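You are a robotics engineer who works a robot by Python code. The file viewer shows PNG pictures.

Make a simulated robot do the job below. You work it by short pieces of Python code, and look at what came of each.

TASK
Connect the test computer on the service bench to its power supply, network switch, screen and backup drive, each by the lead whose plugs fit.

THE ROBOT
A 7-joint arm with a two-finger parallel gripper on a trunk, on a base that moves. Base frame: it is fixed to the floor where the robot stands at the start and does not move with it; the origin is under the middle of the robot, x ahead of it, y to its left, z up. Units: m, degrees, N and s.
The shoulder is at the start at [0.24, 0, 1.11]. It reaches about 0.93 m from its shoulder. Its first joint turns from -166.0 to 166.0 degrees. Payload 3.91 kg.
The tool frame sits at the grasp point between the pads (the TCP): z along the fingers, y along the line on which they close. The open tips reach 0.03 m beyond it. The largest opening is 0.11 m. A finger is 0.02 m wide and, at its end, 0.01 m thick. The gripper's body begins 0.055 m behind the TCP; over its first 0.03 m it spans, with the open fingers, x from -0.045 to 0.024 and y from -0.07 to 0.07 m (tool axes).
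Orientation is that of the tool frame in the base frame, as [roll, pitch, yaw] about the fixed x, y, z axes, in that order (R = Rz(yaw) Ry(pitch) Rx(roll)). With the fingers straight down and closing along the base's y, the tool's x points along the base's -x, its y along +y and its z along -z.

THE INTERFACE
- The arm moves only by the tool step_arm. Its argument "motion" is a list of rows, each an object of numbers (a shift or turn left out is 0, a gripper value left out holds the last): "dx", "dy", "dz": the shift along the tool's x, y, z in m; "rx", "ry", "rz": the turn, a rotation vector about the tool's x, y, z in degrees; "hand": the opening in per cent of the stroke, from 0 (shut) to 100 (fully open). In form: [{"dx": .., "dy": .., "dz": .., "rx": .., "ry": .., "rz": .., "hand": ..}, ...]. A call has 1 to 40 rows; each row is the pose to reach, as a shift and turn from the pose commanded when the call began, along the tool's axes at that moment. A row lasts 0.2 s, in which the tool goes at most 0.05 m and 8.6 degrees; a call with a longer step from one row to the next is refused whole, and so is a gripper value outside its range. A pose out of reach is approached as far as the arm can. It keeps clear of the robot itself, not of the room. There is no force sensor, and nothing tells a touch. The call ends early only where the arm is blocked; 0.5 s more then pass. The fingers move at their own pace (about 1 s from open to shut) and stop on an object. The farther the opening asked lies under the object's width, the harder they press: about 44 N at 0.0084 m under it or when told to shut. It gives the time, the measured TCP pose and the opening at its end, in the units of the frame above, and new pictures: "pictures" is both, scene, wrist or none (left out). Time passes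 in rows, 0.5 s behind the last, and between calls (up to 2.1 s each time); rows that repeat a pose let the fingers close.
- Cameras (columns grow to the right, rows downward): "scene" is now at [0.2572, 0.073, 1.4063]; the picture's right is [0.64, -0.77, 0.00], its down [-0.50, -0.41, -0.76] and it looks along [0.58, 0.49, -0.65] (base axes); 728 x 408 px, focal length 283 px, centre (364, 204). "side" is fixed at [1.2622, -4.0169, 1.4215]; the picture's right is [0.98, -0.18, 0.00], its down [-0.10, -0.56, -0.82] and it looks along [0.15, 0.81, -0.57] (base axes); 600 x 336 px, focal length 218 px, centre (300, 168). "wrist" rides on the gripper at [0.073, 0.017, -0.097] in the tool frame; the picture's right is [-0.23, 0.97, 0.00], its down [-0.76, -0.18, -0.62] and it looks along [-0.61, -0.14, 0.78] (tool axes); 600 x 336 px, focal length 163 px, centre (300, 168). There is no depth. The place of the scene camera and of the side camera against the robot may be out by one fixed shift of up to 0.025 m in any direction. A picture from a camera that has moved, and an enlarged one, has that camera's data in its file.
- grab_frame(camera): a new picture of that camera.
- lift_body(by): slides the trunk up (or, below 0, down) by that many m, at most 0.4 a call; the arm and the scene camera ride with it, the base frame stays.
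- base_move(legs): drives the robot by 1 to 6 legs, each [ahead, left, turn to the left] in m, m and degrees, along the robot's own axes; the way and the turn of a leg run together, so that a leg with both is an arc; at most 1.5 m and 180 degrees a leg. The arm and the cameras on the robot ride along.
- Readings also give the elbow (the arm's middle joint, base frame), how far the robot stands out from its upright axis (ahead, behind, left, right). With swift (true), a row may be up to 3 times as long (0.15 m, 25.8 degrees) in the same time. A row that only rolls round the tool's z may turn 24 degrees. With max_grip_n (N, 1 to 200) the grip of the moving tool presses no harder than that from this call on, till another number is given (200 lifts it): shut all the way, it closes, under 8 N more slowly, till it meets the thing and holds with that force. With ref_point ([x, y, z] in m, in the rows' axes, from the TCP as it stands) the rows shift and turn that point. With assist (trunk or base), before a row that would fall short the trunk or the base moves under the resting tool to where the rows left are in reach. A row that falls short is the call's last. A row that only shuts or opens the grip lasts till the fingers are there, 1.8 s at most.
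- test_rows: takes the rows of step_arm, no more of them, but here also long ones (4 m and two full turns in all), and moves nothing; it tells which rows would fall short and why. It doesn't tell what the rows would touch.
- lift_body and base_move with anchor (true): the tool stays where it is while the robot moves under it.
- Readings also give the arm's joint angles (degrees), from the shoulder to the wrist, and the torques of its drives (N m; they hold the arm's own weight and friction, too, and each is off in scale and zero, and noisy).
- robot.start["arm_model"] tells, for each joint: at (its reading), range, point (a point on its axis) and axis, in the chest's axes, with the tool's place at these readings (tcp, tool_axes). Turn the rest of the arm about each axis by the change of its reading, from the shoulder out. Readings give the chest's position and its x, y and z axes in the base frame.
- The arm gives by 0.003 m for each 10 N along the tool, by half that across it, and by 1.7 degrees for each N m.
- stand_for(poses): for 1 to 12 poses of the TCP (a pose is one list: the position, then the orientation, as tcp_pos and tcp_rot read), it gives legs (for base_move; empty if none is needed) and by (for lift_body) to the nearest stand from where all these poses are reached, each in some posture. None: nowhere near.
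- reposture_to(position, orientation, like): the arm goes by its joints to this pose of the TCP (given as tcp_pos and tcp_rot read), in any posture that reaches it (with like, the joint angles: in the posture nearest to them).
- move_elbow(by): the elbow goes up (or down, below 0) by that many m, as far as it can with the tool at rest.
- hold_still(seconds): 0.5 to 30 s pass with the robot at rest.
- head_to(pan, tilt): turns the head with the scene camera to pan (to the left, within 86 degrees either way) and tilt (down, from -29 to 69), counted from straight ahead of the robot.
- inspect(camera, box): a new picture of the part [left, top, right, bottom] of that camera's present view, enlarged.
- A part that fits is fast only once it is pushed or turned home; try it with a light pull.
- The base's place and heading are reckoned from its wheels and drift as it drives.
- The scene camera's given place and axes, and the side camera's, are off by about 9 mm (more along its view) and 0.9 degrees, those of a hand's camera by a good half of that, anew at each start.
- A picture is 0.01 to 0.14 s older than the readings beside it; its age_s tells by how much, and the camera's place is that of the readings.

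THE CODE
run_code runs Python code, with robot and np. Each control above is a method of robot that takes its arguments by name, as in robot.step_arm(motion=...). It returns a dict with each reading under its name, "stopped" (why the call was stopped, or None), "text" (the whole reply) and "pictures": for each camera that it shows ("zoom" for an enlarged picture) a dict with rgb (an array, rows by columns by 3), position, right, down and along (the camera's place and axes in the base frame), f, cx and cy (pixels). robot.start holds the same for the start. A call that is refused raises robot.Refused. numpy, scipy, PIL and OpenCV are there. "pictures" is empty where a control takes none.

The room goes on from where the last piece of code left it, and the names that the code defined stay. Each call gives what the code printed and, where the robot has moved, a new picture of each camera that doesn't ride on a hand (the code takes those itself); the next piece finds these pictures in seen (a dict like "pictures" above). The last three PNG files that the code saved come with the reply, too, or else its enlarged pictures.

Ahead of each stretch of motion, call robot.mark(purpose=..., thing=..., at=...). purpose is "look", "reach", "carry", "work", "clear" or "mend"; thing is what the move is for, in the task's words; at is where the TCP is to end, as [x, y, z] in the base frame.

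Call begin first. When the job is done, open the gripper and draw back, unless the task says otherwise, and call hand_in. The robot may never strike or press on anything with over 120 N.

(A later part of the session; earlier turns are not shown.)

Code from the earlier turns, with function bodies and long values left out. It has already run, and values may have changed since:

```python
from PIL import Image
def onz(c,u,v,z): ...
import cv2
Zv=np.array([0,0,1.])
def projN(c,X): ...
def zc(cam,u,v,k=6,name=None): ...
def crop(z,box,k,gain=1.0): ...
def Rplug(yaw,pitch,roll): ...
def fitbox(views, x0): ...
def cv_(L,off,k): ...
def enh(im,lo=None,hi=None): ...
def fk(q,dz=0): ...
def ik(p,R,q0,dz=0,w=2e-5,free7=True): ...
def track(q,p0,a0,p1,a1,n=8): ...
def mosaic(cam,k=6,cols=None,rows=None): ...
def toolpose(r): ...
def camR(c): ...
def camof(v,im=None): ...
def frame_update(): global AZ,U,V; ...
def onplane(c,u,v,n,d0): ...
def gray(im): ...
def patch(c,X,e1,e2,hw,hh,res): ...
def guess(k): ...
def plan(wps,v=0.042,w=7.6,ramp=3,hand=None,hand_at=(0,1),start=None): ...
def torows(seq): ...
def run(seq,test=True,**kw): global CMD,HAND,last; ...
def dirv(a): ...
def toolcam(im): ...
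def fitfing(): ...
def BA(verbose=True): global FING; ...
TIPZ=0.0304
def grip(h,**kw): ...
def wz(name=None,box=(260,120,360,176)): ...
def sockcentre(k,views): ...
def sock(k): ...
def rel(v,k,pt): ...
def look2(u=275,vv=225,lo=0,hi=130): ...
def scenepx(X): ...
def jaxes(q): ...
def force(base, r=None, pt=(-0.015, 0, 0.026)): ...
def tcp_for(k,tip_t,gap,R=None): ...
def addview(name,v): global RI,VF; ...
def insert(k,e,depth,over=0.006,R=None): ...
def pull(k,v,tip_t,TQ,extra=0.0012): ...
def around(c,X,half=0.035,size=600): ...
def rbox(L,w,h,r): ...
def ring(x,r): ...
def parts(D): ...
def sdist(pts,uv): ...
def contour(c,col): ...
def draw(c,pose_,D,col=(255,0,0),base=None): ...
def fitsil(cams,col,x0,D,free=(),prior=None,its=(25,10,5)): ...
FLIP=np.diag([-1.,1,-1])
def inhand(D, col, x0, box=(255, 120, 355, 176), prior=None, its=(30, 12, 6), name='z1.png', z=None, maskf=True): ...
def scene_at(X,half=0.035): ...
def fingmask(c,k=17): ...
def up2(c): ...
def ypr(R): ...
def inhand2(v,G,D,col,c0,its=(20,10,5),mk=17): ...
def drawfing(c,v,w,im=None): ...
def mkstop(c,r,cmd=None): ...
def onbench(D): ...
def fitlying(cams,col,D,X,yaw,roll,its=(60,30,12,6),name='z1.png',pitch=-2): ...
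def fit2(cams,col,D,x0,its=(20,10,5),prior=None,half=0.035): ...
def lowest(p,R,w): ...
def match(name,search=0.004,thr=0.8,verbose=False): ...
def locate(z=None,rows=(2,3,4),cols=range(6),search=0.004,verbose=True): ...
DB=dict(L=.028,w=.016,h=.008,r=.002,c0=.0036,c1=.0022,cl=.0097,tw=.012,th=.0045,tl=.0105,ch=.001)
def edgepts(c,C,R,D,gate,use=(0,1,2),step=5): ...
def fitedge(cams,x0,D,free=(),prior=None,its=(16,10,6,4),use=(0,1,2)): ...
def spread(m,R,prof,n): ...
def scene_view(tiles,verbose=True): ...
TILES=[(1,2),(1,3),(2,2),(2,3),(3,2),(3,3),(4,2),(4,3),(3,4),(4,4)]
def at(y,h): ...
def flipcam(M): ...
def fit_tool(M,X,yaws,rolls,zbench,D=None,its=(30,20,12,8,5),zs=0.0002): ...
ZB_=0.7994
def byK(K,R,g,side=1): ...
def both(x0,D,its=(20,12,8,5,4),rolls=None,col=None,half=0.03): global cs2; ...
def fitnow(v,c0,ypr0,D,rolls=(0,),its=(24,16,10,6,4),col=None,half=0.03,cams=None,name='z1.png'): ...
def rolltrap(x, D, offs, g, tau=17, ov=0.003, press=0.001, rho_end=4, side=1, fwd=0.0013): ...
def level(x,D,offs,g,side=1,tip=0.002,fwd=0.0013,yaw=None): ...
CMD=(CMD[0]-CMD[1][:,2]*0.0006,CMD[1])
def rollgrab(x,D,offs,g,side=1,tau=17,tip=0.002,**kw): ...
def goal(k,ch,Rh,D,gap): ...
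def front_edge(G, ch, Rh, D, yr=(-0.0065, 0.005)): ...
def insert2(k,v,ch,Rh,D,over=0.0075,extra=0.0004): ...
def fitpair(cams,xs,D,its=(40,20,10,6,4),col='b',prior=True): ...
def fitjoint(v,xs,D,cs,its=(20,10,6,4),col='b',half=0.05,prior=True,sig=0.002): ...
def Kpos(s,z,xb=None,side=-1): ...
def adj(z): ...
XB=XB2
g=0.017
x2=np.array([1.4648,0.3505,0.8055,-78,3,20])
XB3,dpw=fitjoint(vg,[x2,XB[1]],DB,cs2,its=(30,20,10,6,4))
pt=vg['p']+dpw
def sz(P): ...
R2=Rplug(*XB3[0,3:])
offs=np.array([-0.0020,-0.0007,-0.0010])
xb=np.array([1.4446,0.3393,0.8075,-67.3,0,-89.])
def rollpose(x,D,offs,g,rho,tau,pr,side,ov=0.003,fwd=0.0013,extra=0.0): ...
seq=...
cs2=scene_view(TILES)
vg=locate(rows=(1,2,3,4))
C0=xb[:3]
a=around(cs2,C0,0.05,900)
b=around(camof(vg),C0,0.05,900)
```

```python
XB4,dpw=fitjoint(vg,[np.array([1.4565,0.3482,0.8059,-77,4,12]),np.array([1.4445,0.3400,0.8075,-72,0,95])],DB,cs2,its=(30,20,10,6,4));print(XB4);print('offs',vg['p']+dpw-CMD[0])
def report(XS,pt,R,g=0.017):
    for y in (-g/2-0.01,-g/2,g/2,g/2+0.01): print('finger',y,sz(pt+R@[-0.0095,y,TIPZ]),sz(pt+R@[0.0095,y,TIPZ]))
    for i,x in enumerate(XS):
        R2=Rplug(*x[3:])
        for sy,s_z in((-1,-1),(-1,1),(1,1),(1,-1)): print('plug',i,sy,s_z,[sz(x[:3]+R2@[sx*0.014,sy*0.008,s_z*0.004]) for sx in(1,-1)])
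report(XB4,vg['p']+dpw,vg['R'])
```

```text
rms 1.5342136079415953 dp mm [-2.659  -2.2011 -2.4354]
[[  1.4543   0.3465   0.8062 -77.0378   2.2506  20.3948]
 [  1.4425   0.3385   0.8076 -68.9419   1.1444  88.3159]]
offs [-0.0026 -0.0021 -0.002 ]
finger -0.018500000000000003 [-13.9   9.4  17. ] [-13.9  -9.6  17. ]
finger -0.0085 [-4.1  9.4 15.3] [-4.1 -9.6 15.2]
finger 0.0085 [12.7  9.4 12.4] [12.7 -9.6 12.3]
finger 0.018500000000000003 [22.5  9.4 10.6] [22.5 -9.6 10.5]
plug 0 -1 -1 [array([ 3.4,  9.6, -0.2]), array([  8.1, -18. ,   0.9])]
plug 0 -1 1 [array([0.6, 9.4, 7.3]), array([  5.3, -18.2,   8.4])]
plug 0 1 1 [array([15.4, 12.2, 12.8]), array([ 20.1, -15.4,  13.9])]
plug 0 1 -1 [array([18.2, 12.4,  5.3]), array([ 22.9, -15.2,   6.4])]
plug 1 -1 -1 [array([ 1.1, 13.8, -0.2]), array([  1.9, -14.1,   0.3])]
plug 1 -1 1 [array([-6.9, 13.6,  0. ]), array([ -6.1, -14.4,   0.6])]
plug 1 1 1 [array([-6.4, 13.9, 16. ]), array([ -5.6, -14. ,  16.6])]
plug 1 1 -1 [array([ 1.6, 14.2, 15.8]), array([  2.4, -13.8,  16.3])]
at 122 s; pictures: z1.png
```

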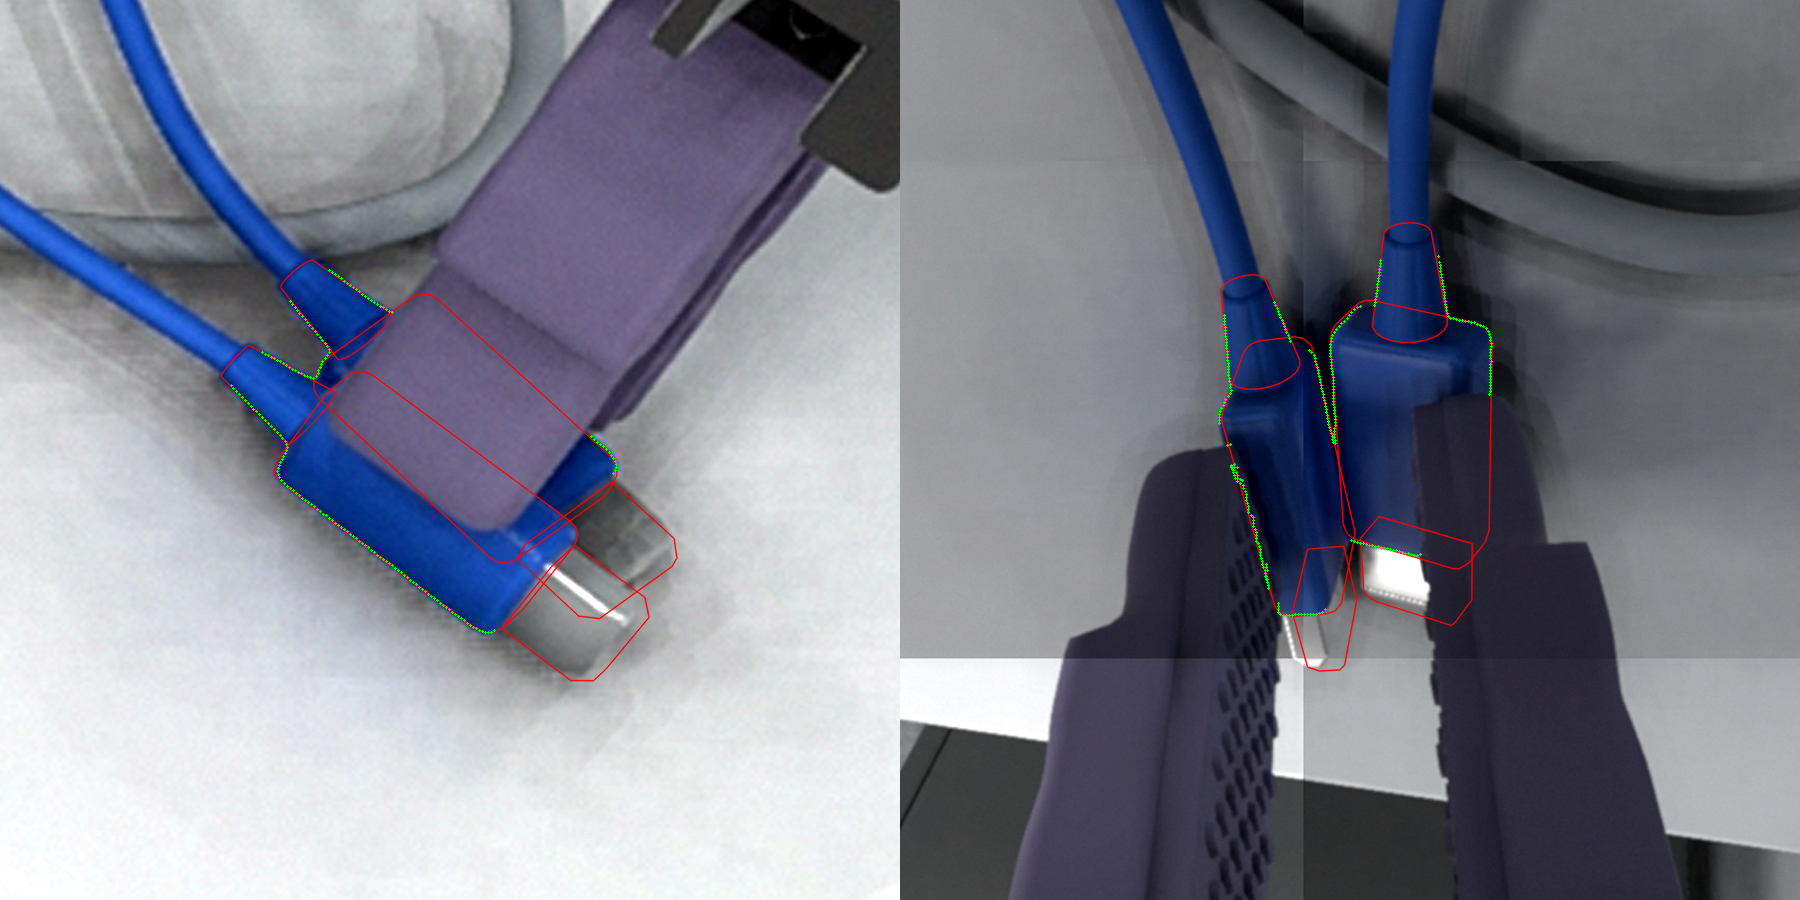

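```python
offs=np.array([-0.0020,-0.0007,0.0003]);latL=dirv(xb[3]+90);al=dirv(xb[3])
cpt=np.array([0,0.0085+0.0065,TIPZ])
Kc=CMD[0]+CMD[1]@cpt
def at_c(P,yaw,tau,cpt): 
    R=Rplug(yaw,0,tau)@FLIP;return (P-R@cpt,R)
wps=[at_c(Kc+latL*0.003+al*0.001,xb[3],-12,cpt),at_c(Kc+latL*0.010+al*0.004,xb[3]-2,-12,cpt)]
robot.mark(purpose='mend',thing='USB lead plug',at=[float(v) for v in wps[-1][0]])
run(plan(wps,v=0.003,w=2,ramp=1))
def see(C0=None,name='a.png'):
    global cs2,vg
    cs2=scene_view(TILES,False);vg=locate(rows=(1,2,3,4))
    C0=vg['p']+vg['R'][:,2]*0.035 if C0 is None else C0
    Image.fromarray(np.hstack([enh(around(c,C0,0.05,900)['rgb']) for c in (cs2,camof(vg))])).save(name)
see()
XB5,dpw=fitjoint(vg,[XB4[0]+np.r_[latL*0.009+al*0.003,0,0,0],XB4[1]],DB,cs2,its=(40,30,20,10,6,4));print(XB5);print('offs',vg['p']+dpw-CMD[0])
report(XB5,CMD[0]+offs,vg['R'])
```

```text
t 122.9 tcp [1.4671 0.3469 0.8456] err mm [-0.6  0.7  0.2] deg [0.02 0.22 0.2 ] grip 0.0171 q [52.6, 81.6, -86.3, 49.7, 88.6, -97.1, 127.1] elbow [1.2865, 0.0758, 1.0673] tq [0.64, 23.69, 7.05, 1.77, 0.15, -0.05, 0.05] chest [0.8905, -0.0957, 1.1185]
few features []
rms 1.0232447256371866 dp mm [-3.0312 -2.7185 -3.9744]
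[[  1.463    0.3449   0.8095 -77.7617  -8.7136  75.6334]
 [  1.4421   0.3383   0.8076 -70.8949   0.2109  90.7258]]
offs [-0.0032 -0.0023 -0.0044]
finger -0.018500000000000003 [-2.9 11.1 20.5] [-2.3 -7.9 20.5]
finger -0.0085 [ 6.9 11.4 18.4] [ 7.4 -7.6 18.4]
finger 0.0085 [23.5 11.9 14.8] [24.1 -7.1 14.8]
finger 0.018500000000000003 [33.2 12.2 12.7] [33.8 -6.8 12.7]
plug 0 -1 -1 [array([18.2, 17.2,  3.6]), array([ 23.3, -10. ,  -0.7])]
plug 0 -1 1 [array([10.7, 15.5,  5.5]), array([ 15.7, -11.7,   1.3])]
plug 0 1 1 [array([15. , 13.9, 20.8]), array([ 20. , -13.3,  16.6])]
plug 0 1 -1 [array([22.6, 15.7, 18.9]), array([ 27.6, -11.6,  14.6])]
plug 1 -1 -1 [array([ 0.5, 14.1,  0.2]), array([  2.3, -13.8,   0.3])]
plug 1 -1 1 [array([-7.5, 13.6,  0.1]), array([ -5.7, -14.3,   0.2])]
plug 1 1 1 [array([-7.7, 13.7, 16.1]), array([ -5.9, -14.3,  16.2])]
plug 1 1 -1 [array([ 0.3, 14.2, 16.2]), array([  2.1, -13.8,  16.3])]
at 123 s; pictures: scene, side, a.png, z1.png
```

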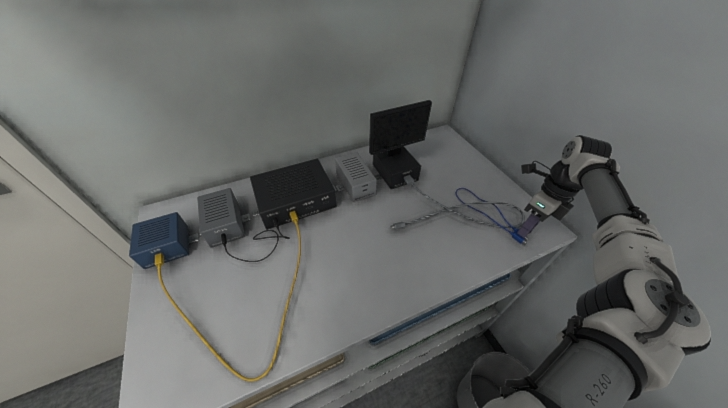

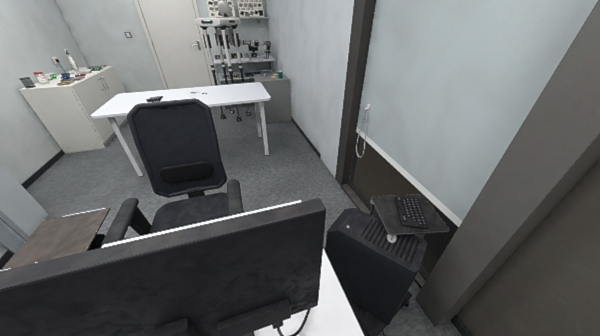

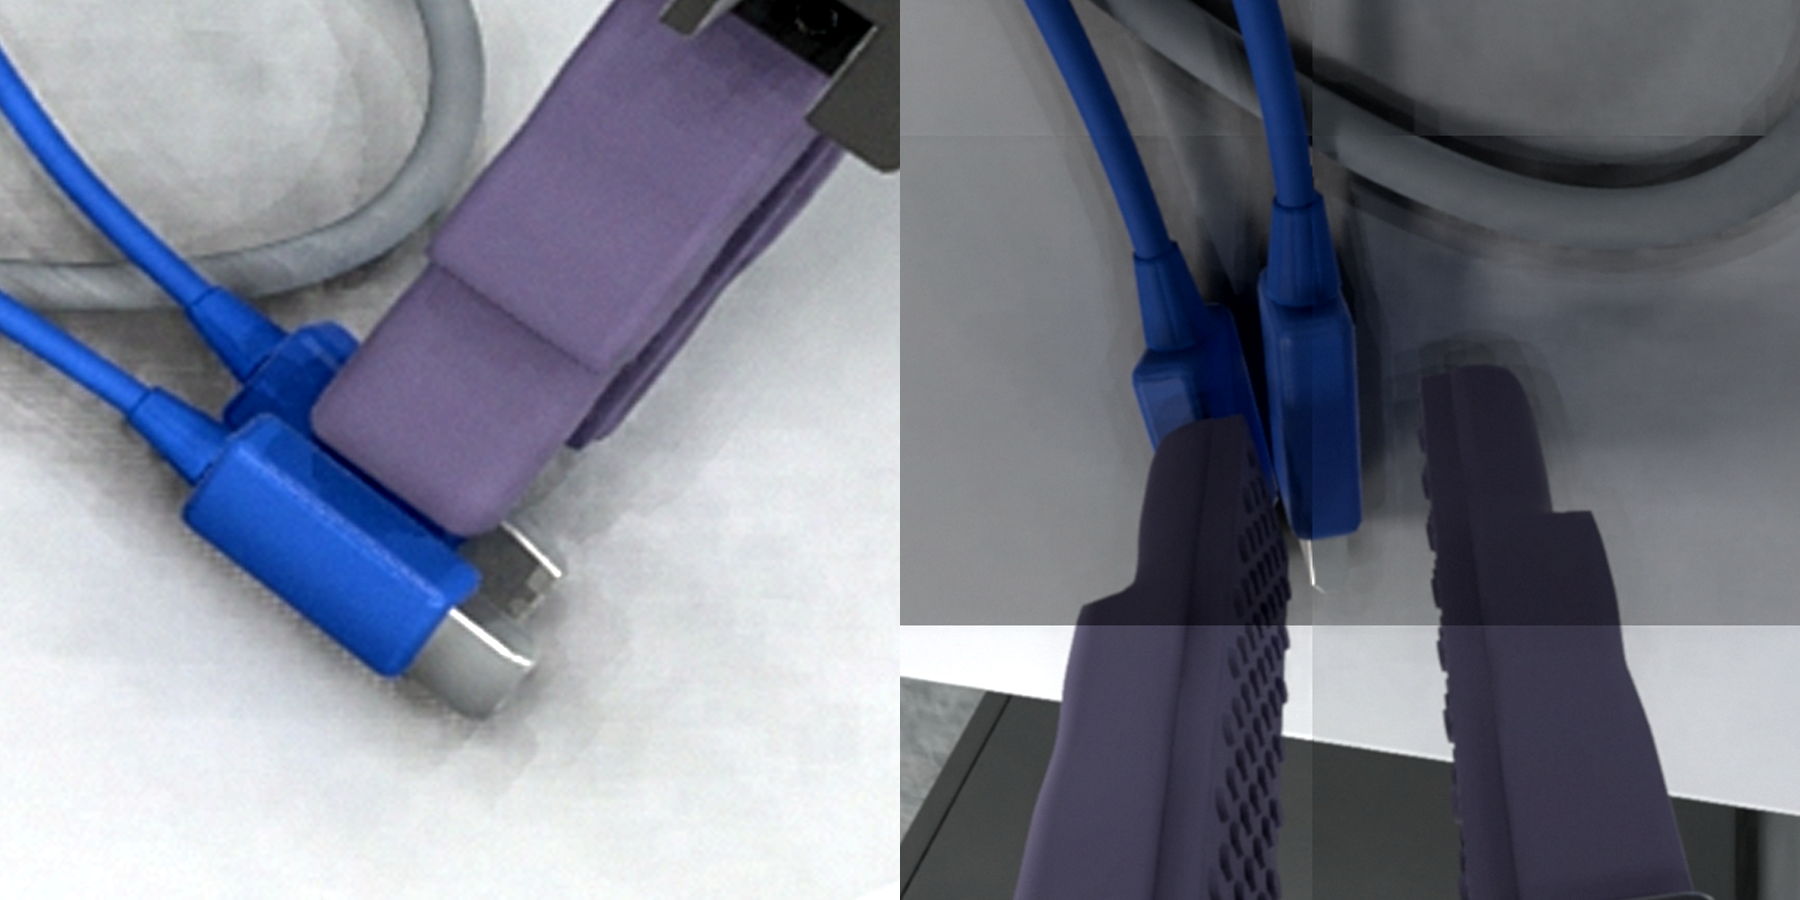

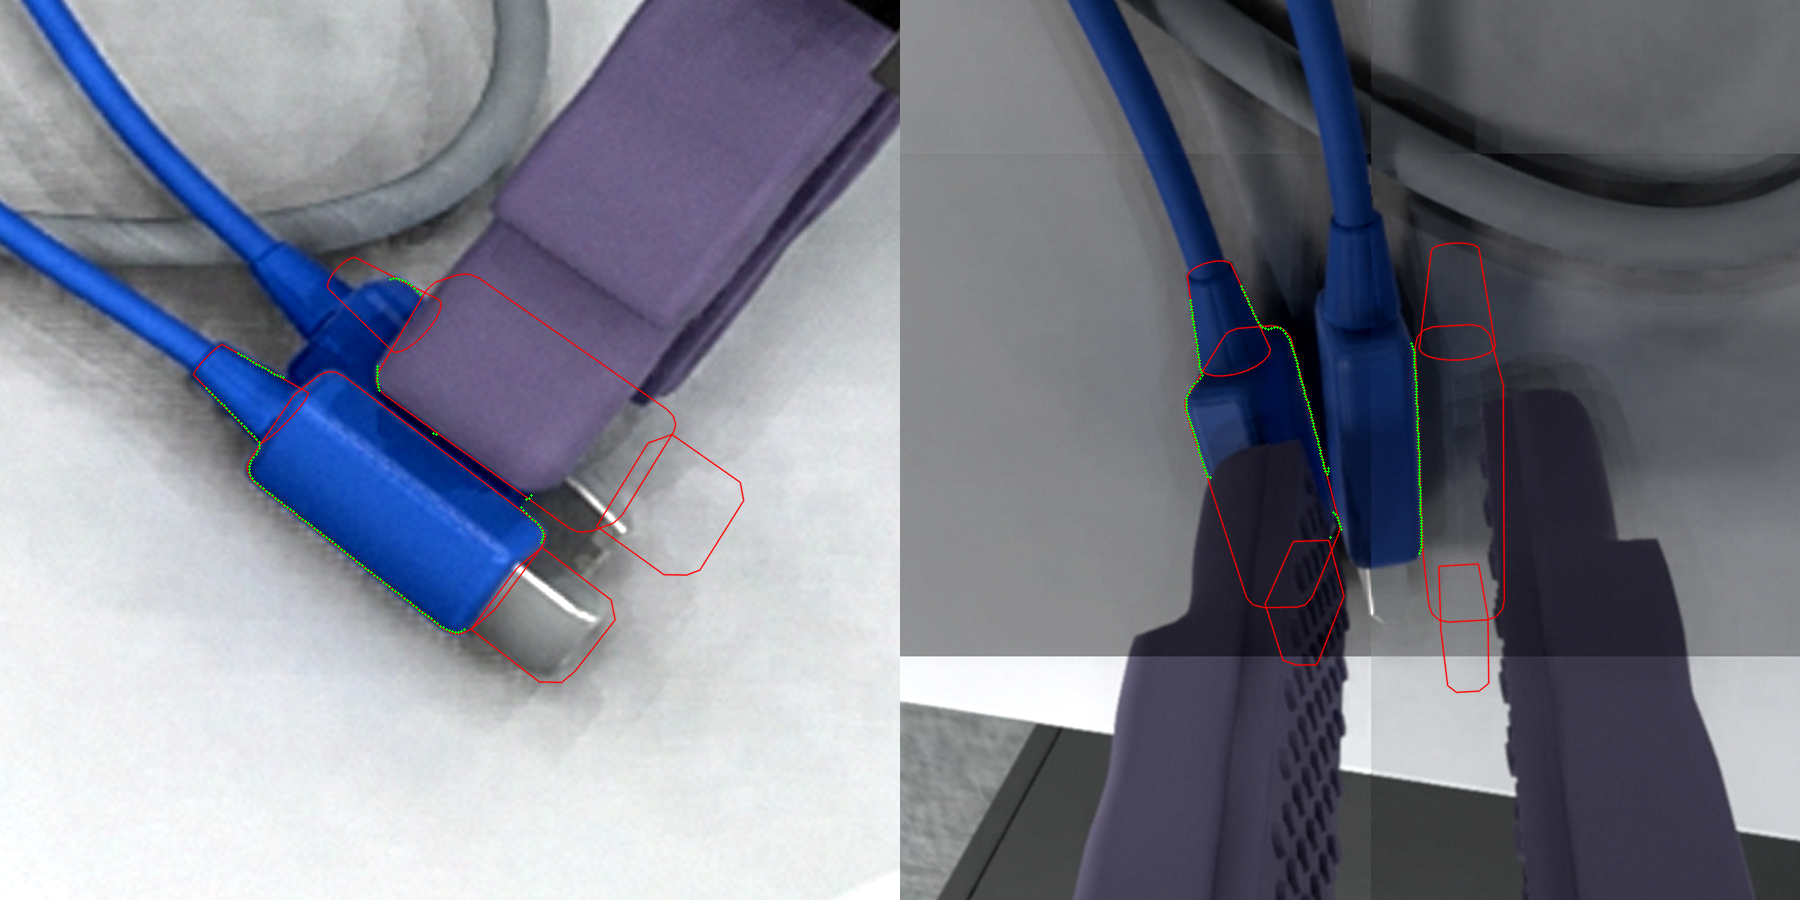

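```python
XB5,dpw=fitjoint(vg,[np.array([1.4535,0.3455,0.8078,-78,0,85]),np.array([1.4421,0.3383,0.8076,-70.9,0.2,90.7])],DB,cs2,its=(30,20,10,6,4));print(XB5);print('offs',vg['p']+dpw-CMD[0])
# keep the wrist ray through the plugs, but put the hand at the height found by touch
o=vg['p']+dpw-CMD[0];rv=XB5[0,:3]-(camof(vg)['position']+dpw);rv/=rv[2];o2=o+rv*(0.0003-o[2]);print('offs along ray',o2)
report(XB5,CMD[0]+o2,vg['R'])
```

```text
rms 1.4736295784799247 dp mm [-2.4094 -2.4819 -3.318 ]
[[  1.4536   0.3475   0.8081 -78.3944   2.0148  83.0053]
 [  1.4419   0.3382   0.8081 -72.3522  -2.0641  85.679 ]]
offs [-0.0026 -0.0021 -0.0037]
offs along ray [-0.0021  0.0006  0.0003]
finger -0.018500000000000003 [-2.4  9.9 20.5] [-1.9 -9.1 20.5]
finger -0.0085 [ 7.3 10.2 18.4] [ 7.9 -8.8 18.4]
finger 0.0085 [23.9 10.7 14.8] [24.5 -8.3 14.8]
finger 0.018500000000000003 [33.7 11.  12.7] [34.3 -8.  12.7]
plug 0 -1 -1 [array([11.8,  9.9, -0.2]), array([ 17.1, -17.5,   0.7])]
plug 0 -1 1 [array([4. , 8.4, 0.7]), array([  9.3, -19. ,   1.7])]
plug 0 1 1 [array([ 5.8,  9.4, 16.6]), array([ 11.2, -18.1,  17.6])]
plug 0 1 -1 [array([13.6, 10.9, 15.6]), array([ 18.9, -16.6,  16.6])]
plug 1 -1 -1 [array([-0.8, 14.5,  0.9]), array([  1.6, -13.3,  -0.1])]
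plug 1 -1 1 [array([-8.8, 13.8,  1.5]), array([ -6.3, -14.1,   0.5])]
plug 1 1 1 [array([-7.5, 13.3, 17.5]), array([ -5. , -14.5,  16.4])]
plug 1 1 -1 [array([ 0.4, 14.1, 16.9]), array([  2.9, -13.8,  15.8])]
at 123 s; pictures: z1.png
```

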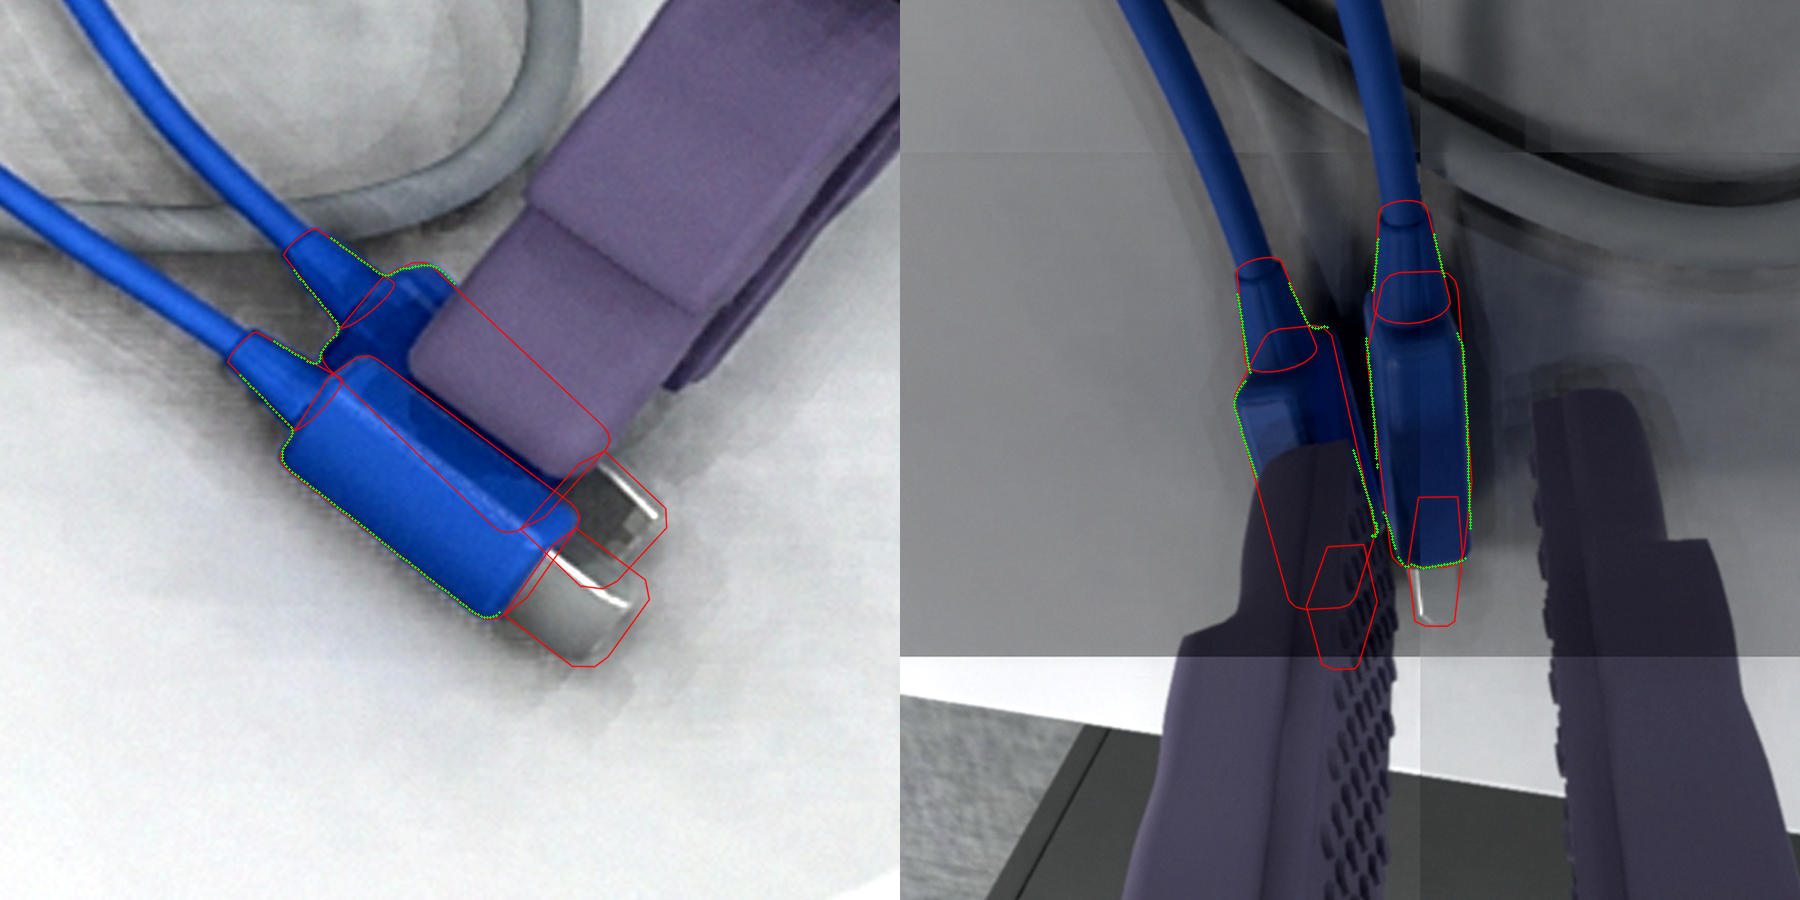

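```python
vv=dict(vg);vv['p']=CMD[0]+np.array([-0.0021,0.0002,0.0003])
for r0 in (70,):
    XB5,dpw=fitjoint(vv,[np.array([1.4536,0.3475,0.8083,-78,0,r0]),np.array([1.4421,0.3383,0.8076,-70.9,0.2,90.7])],DB,cs2,its=(14,10,6,4),sig=0.00015);print(XB5);print('offs',vv['p']+dpw-CMD[0])
report(XB5,vv['p']+dpw,vg['R'])
```

```text
rms 1.4307553643957598 dp mm [-0.0966 -0.0378 -0.8899]
[[  1.4532   0.3471   0.8082 -80.4108   1.3051  65.2167]
 [  1.442    0.3383   0.8075 -71.2235   0.1126  92.7464]]
offs [-0.0022  0.0002 -0.0006]
finger -0.018500000000000003 [-2.8 10.2 19.6] [-2.2 -8.8 19.7]
finger -0.0085 [ 7.  10.5 17.5] [ 7.6 -8.5 17.5]
finger 0.0085 [23.6 11.  13.9] [24.2 -7.9 13.9]
finger 0.018500000000000003 [33.4 11.3 11.8] [34.  -7.6 11.8]
plug 0 -1 -1 [array([ 8.1,  9.6, -0.5]), array([ 14.4, -17.6,   0.2])]
plug 0 -1 1 [array([1. , 8.1, 2.9]), array([  7.3, -19.2,   3.5])]
plug 0 1 1 [array([ 7.4,  9.9, 17.4]), array([ 13.8, -17.4,  18. ])]
plug 0 1 -1 [array([14.5, 11.5, 14. ]), array([ 20.9, -15.8,  14.7])]
plug 1 -1 -1 [array([ 0.7, 14.1,  0.3]), array([  2.6, -13.8,   0.3])]
plug 1 -1 1 [array([-7.3, 13.6, -0.1]), array([ -5.4, -14.3,  -0.1])]
plug 1 1 1 [array([-8.1, 13.6, 15.9]), array([ -6.2, -14.4,  15.9])]
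plug 1 1 -1 [array([-0.1, 14.1, 16.2]), array([  1.8, -13.8,  16.3])]
at 123 s; pictures: z1.png
```

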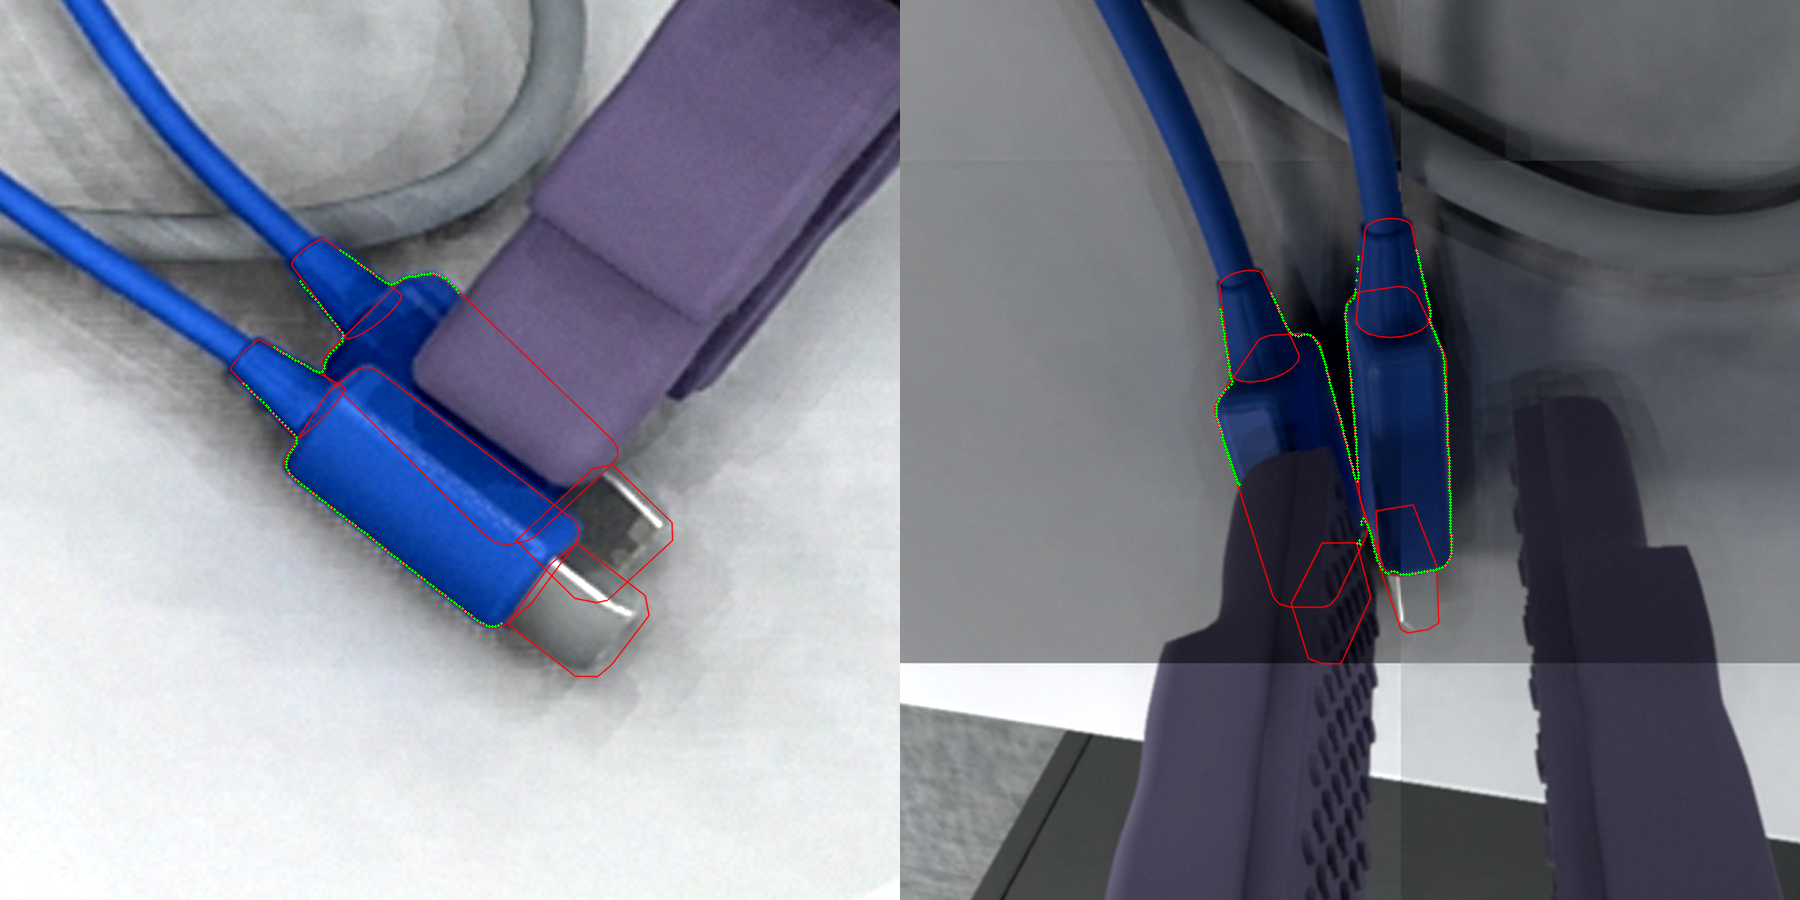

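```python
offs=np.array([-0.0021,0.0003,0.0001]);x2=XB5[0].copy()
Rt2=Rplug(-80,0,-21)
tipc=x2[:3]+Rplug(*x2[3:])@np.array([-0.003,0.0043,0])
pG=tipc+Rt2[:,2]*TIPZ-offs;RG=Rt2@FLIP
pM=pG+Rt2[:,2]*0.0035;RM=Rplug(-78,0,-19)@FLIP;pM=tipc+Rt2[:,2]*0.0042+(RM@FLIP)[:,2]*TIPZ-offs
seq=plan([(pM,RM),(pG,RG)],v=0.004,w=3.5,ramp=1)
seq=[(p,R,(0.0118/0.11*100 if i==len(seq)-3 else None)) for i,(p,R,h) in enumerate(seq)]
for p,R,h in seq: print(h,[sz(p+offs+R@[x,y,TIPZ]) for y in (-0.0059,0.0059) for x in(-0.0095,0.0095)])
print(robot.test_rows(motion=torows(seq))['text'])
cw=camof(vv);bb=around(cw,vg['p']+vg['R'][:,2]*0.035,0.05,900)
for uv in [(500,193),(600,228),(720,243),(820,215)]: print('grey edge',sz(onz(bb,*uv,ZB_+0.003)))
```

```text
None [array([ 9.5,  7.3, 18. ]), array([ 11. , -11.6,  18. ]), array([21. ,  8.2, 15.1]), array([ 22.4, -10.7,  15.2])]
None [array([ 9.1,  4.8, 18.3]), array([ 11.3, -14. ,  18.3]), array([20.3,  6.1, 15.1]), array([ 22.6, -12.7,  15.1])]
10.727272727272727 [array([ 8.3,  3.1, 18.5]), array([ 11.3, -15.7,  18.5]), array([19.4,  4.8, 14.9]), array([ 22.4, -13.9,  14.9])]
None [array([ 7.1,  2.1, 17.9]), array([ 10.8, -16.6,  17.9]), array([18. ,  4.3, 14. ]), array([ 21.7, -14.4,  14. ])]
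None [array([ 5.9,  1.8, 14.9]), array([ 10.1, -16.8,  14.9]), array([16.6,  4.2, 10.6]), array([ 20.8, -14.4,  10.6])]
every row is in reach
grey edge [ 26.5 -23.    3. ]
grey edge [ 35.9 -17.5   3. ]
grey edge [ 47.6 -13.9   3. ]
grey edge [ 57.5 -15.3   3. ]
at 123 s; pictures: scene, side
```

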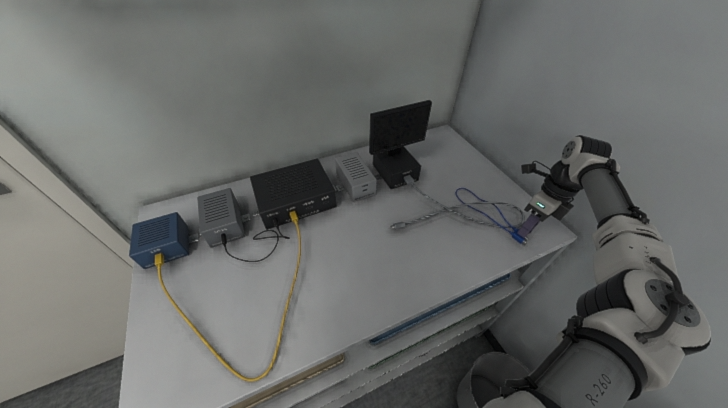

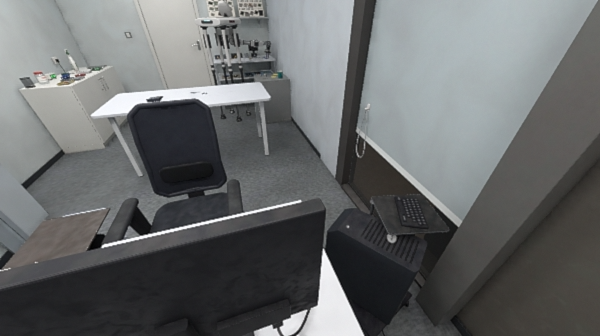

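```python
seq=[(p+Zv*(0.0007 if i<len(seq)-1 else 0),R,(0.0118/0.11*100 if i==0 else None)) for i,(p,R,h) in enumerate(seq)]
seq.insert(-1,((seq[-1][0]+seq[-2][0])/2,seq[-1][1],None))
robot.mark(purpose='mend',thing='USB lead plug',at=[float(v) for v in pG])
run(seq);see()
```

```text
t 124.3 tcp [1.4688 0.352  0.8421] err mm [1.5 0.2 1.7] deg [ 0.16  0.23 -0.2 ] grip 0.0123 q [43.9, 81.1, -83.2, 30.1, 92.6, -102.7, 127.8] elbow [1.2683, 0.1278, 1.0647] tq [0.29, 22.86, 4.53, 1.9, 0.28, -0.02, 0.04] chest [0.8904, -0.0958, 1.1185]
few features []
at 124 s; pictures: scene, side, a.png
```

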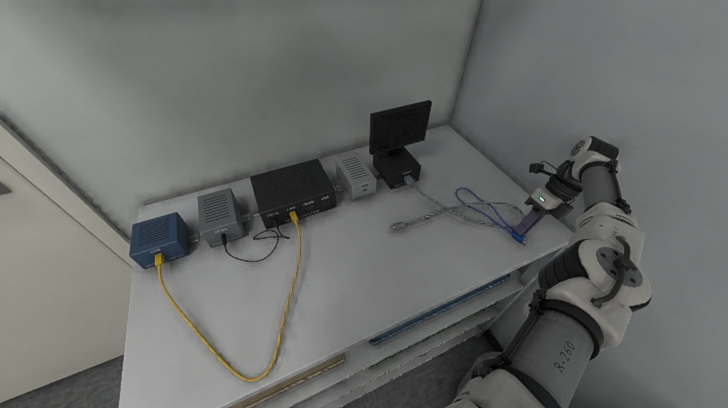

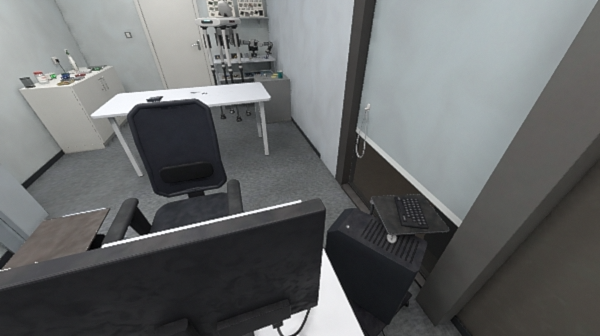

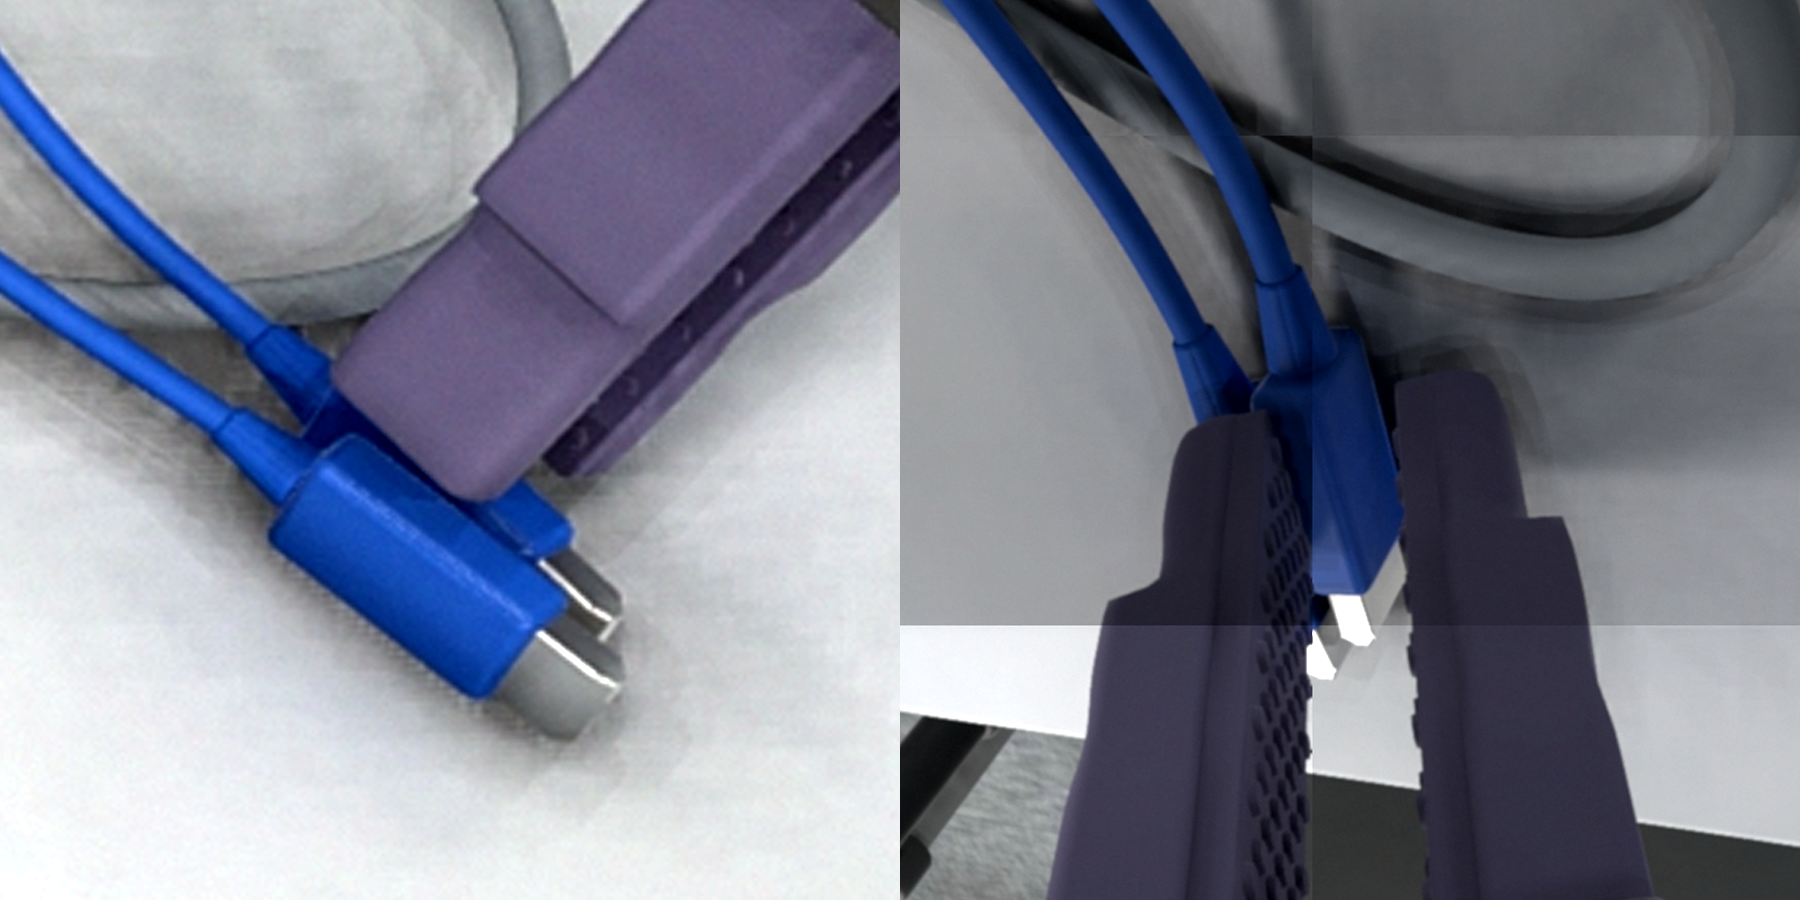

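```python
vv=dict(vg);vv['p']=vg['p']+np.array([-0.0021,0.0002,0.0003])
XB6,dpw=fitjoint(vv,[np.array([1.4505,0.3460,0.8076,-78,0,90]),np.array([1.4415,0.3383,0.8076,-72.5,0.2,90.7])],DB,cs2,its=(24,14,10,6,4),sig=0.0005);print(XB6);print('offs',vv['p']+dpw-CMD[0],'read',vg['p']-CMD[0],vg['raw'])
report(XB6,vv['p']+dpw,vg['R'],g=0.012)
```

```text
rms 1.3884120706256926 dp mm [ 0.1177 -0.5892 -0.0609]
[[  1.4502   0.3468   0.8075 -78.2472   0.1368  92.6394]
 [  1.4412   0.3383   0.8082 -73.9511  -2.7319  93.0694]]
offs [-0.0019  0.0002  0.0011] read [0.0001 0.0006 0.0009] [array([1.4688, 0.352 , 0.8421]), array([1.4661, 0.3535, 0.8414]), array([1.4673, 0.3518, 0.8404])]
finger -0.016 [-3.2 -0.2 19.6] [  1.  -18.8  19.6]
finger -0.006 [ 5.8  1.8 16. ] [ 10.  -16.7  16. ]
finger 0.006 [16.8  4.3 11.6] [ 21.  -14.2  11.6]
finger 0.016 [25.8  6.3  8. ] [ 30.  -12.2   8. ]
plug 0 -1 -1 [array([9.7, 9.8, 0.3]), array([ 15. , -17.6,   0.4])]
plug 0 -1 1 [array([ 1.9,  8.3, -0.1]), array([  7.2, -19.2,  -0. ])]
plug 0 1 1 [array([ 1.1,  8.2, 15.9]), array([  6.5, -19.3,  16. ])]
plug 0 1 -1 [array([ 9. ,  9.7, 16.3]), array([ 14.3, -17.7,  16.3])]
plug 1 -1 -1 [array([-0.8, 14.4,  1.7]), array([  2.5, -13.3,   0.4])]
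plug 1 -1 1 [array([-8.7, 13.5,  1.3]), array([ -5.5, -14.3,  -0. ])]
plug 1 1 1 [array([-9.5, 12.7, 17.3]), array([ -6.2, -15.1,  15.9])]
plug 1 1 -1 [array([-1.5, 13.6, 17.7]), array([  1.7, -14.2,  16.4])]
at 124 s; pictures: z1.png
```

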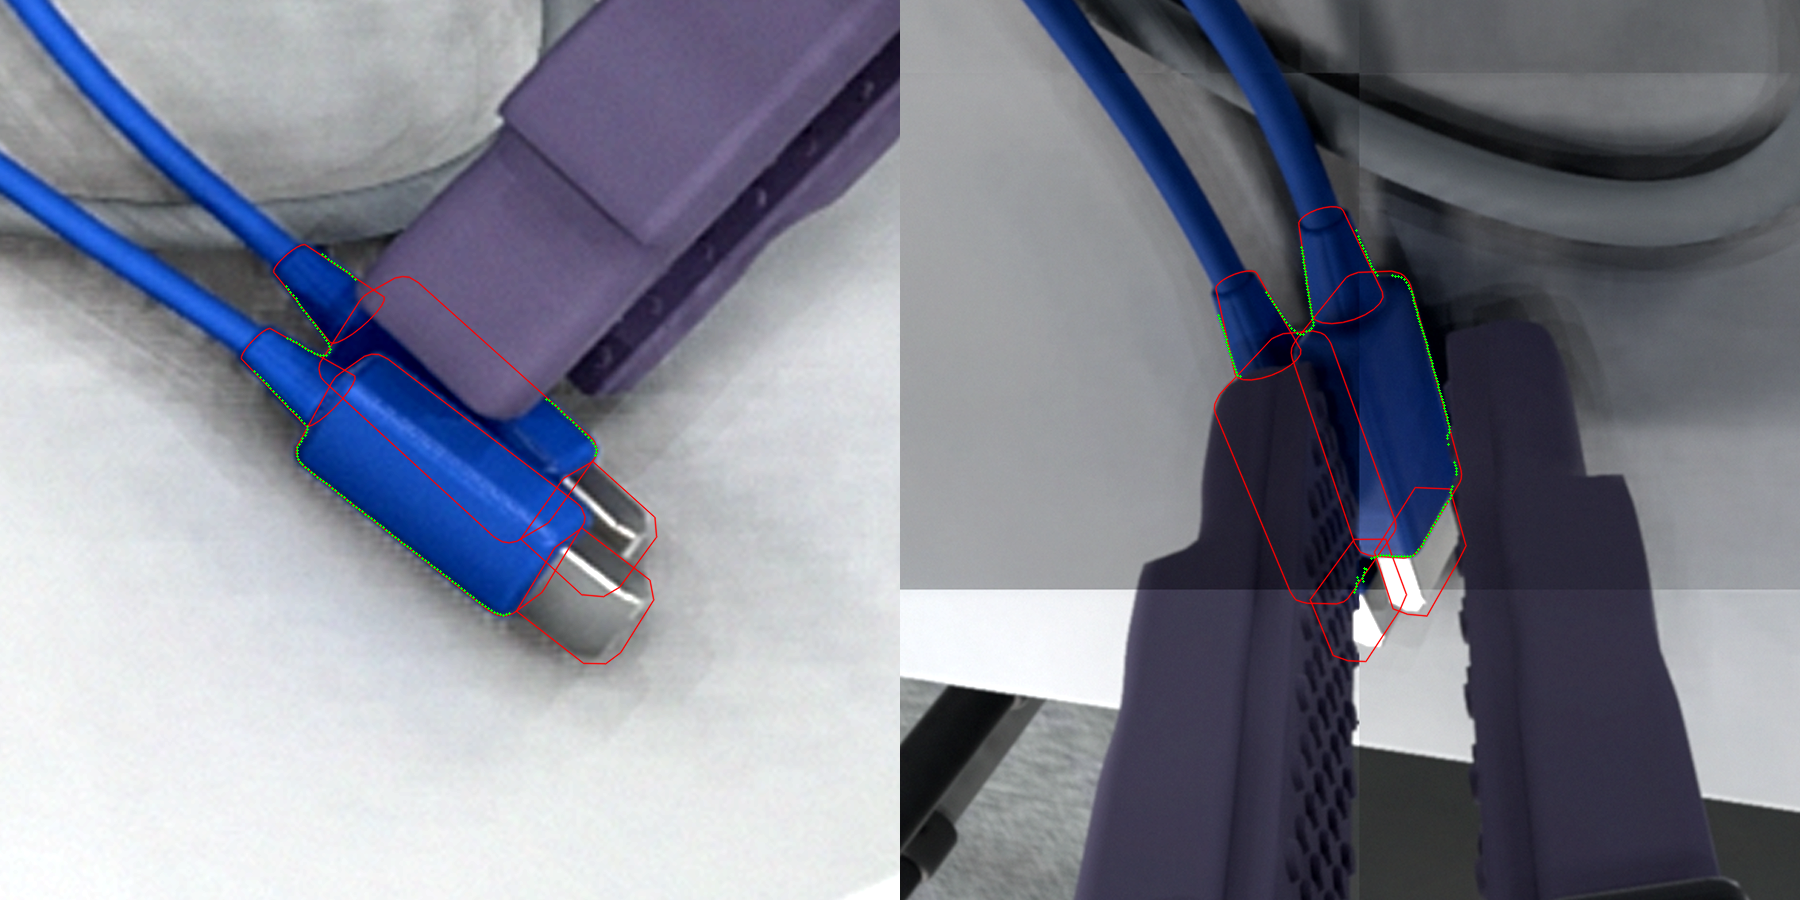

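```python
vv['p']=vv['p']+dpw
def topview(c,z,C0,half=0.05,n=900,yaw=None):
    yaw=xb[3] if yaw is None else yaw
    s=(np.arange(n)+.5)/n*2*half-half;S_,A_=np.meshgrid(s,s)
    P=np.array([C0[0],C0[1],z])+S_[...,None]*dirv(yaw+90)+A_[...,None]*dirv(yaw)
    uv=(projN(c,P)-.5).astype(np.float32);im=enh(cv2.remap(c['rgb'],uv[...,0],uv[...,1],cv2.INTER_CUBIC)).copy()
    o=sz(np.array([C0[0],C0[1],z]))
    for k in range(-120,121,10):
        u=int((k-o[0]+half*1e3)/(2e3*half)*n);w=int((k-o[1]+half*1e3)/(2e3*half)*n)
        cv2.line(im,(u,0),(u,n),(255,255,0),1);cv2.line(im,(0,w),(n,w),(255,255,0),1)
        cv2.putText(im,str(k),(u+2,12),0,0.4,(255,0,0));cv2.putText(im,str(k),(2,w-2),0,0.4,(255,0,0))
    return im
Cc=xb[:3]-al*0.035
Image.fromarray(np.hstack([topview(c,ZB_+0.008,Cc,0.04) for c in (cs2,camof(vv))])).save('a.png')
Image.fromarray(np.hstack([topview(c,ZB_+0.0033,Cc,0.04) for c in (cs2,camof(vv))])).save('b.png')
```

```text
at 124 s; pictures: a.png, b.png
```

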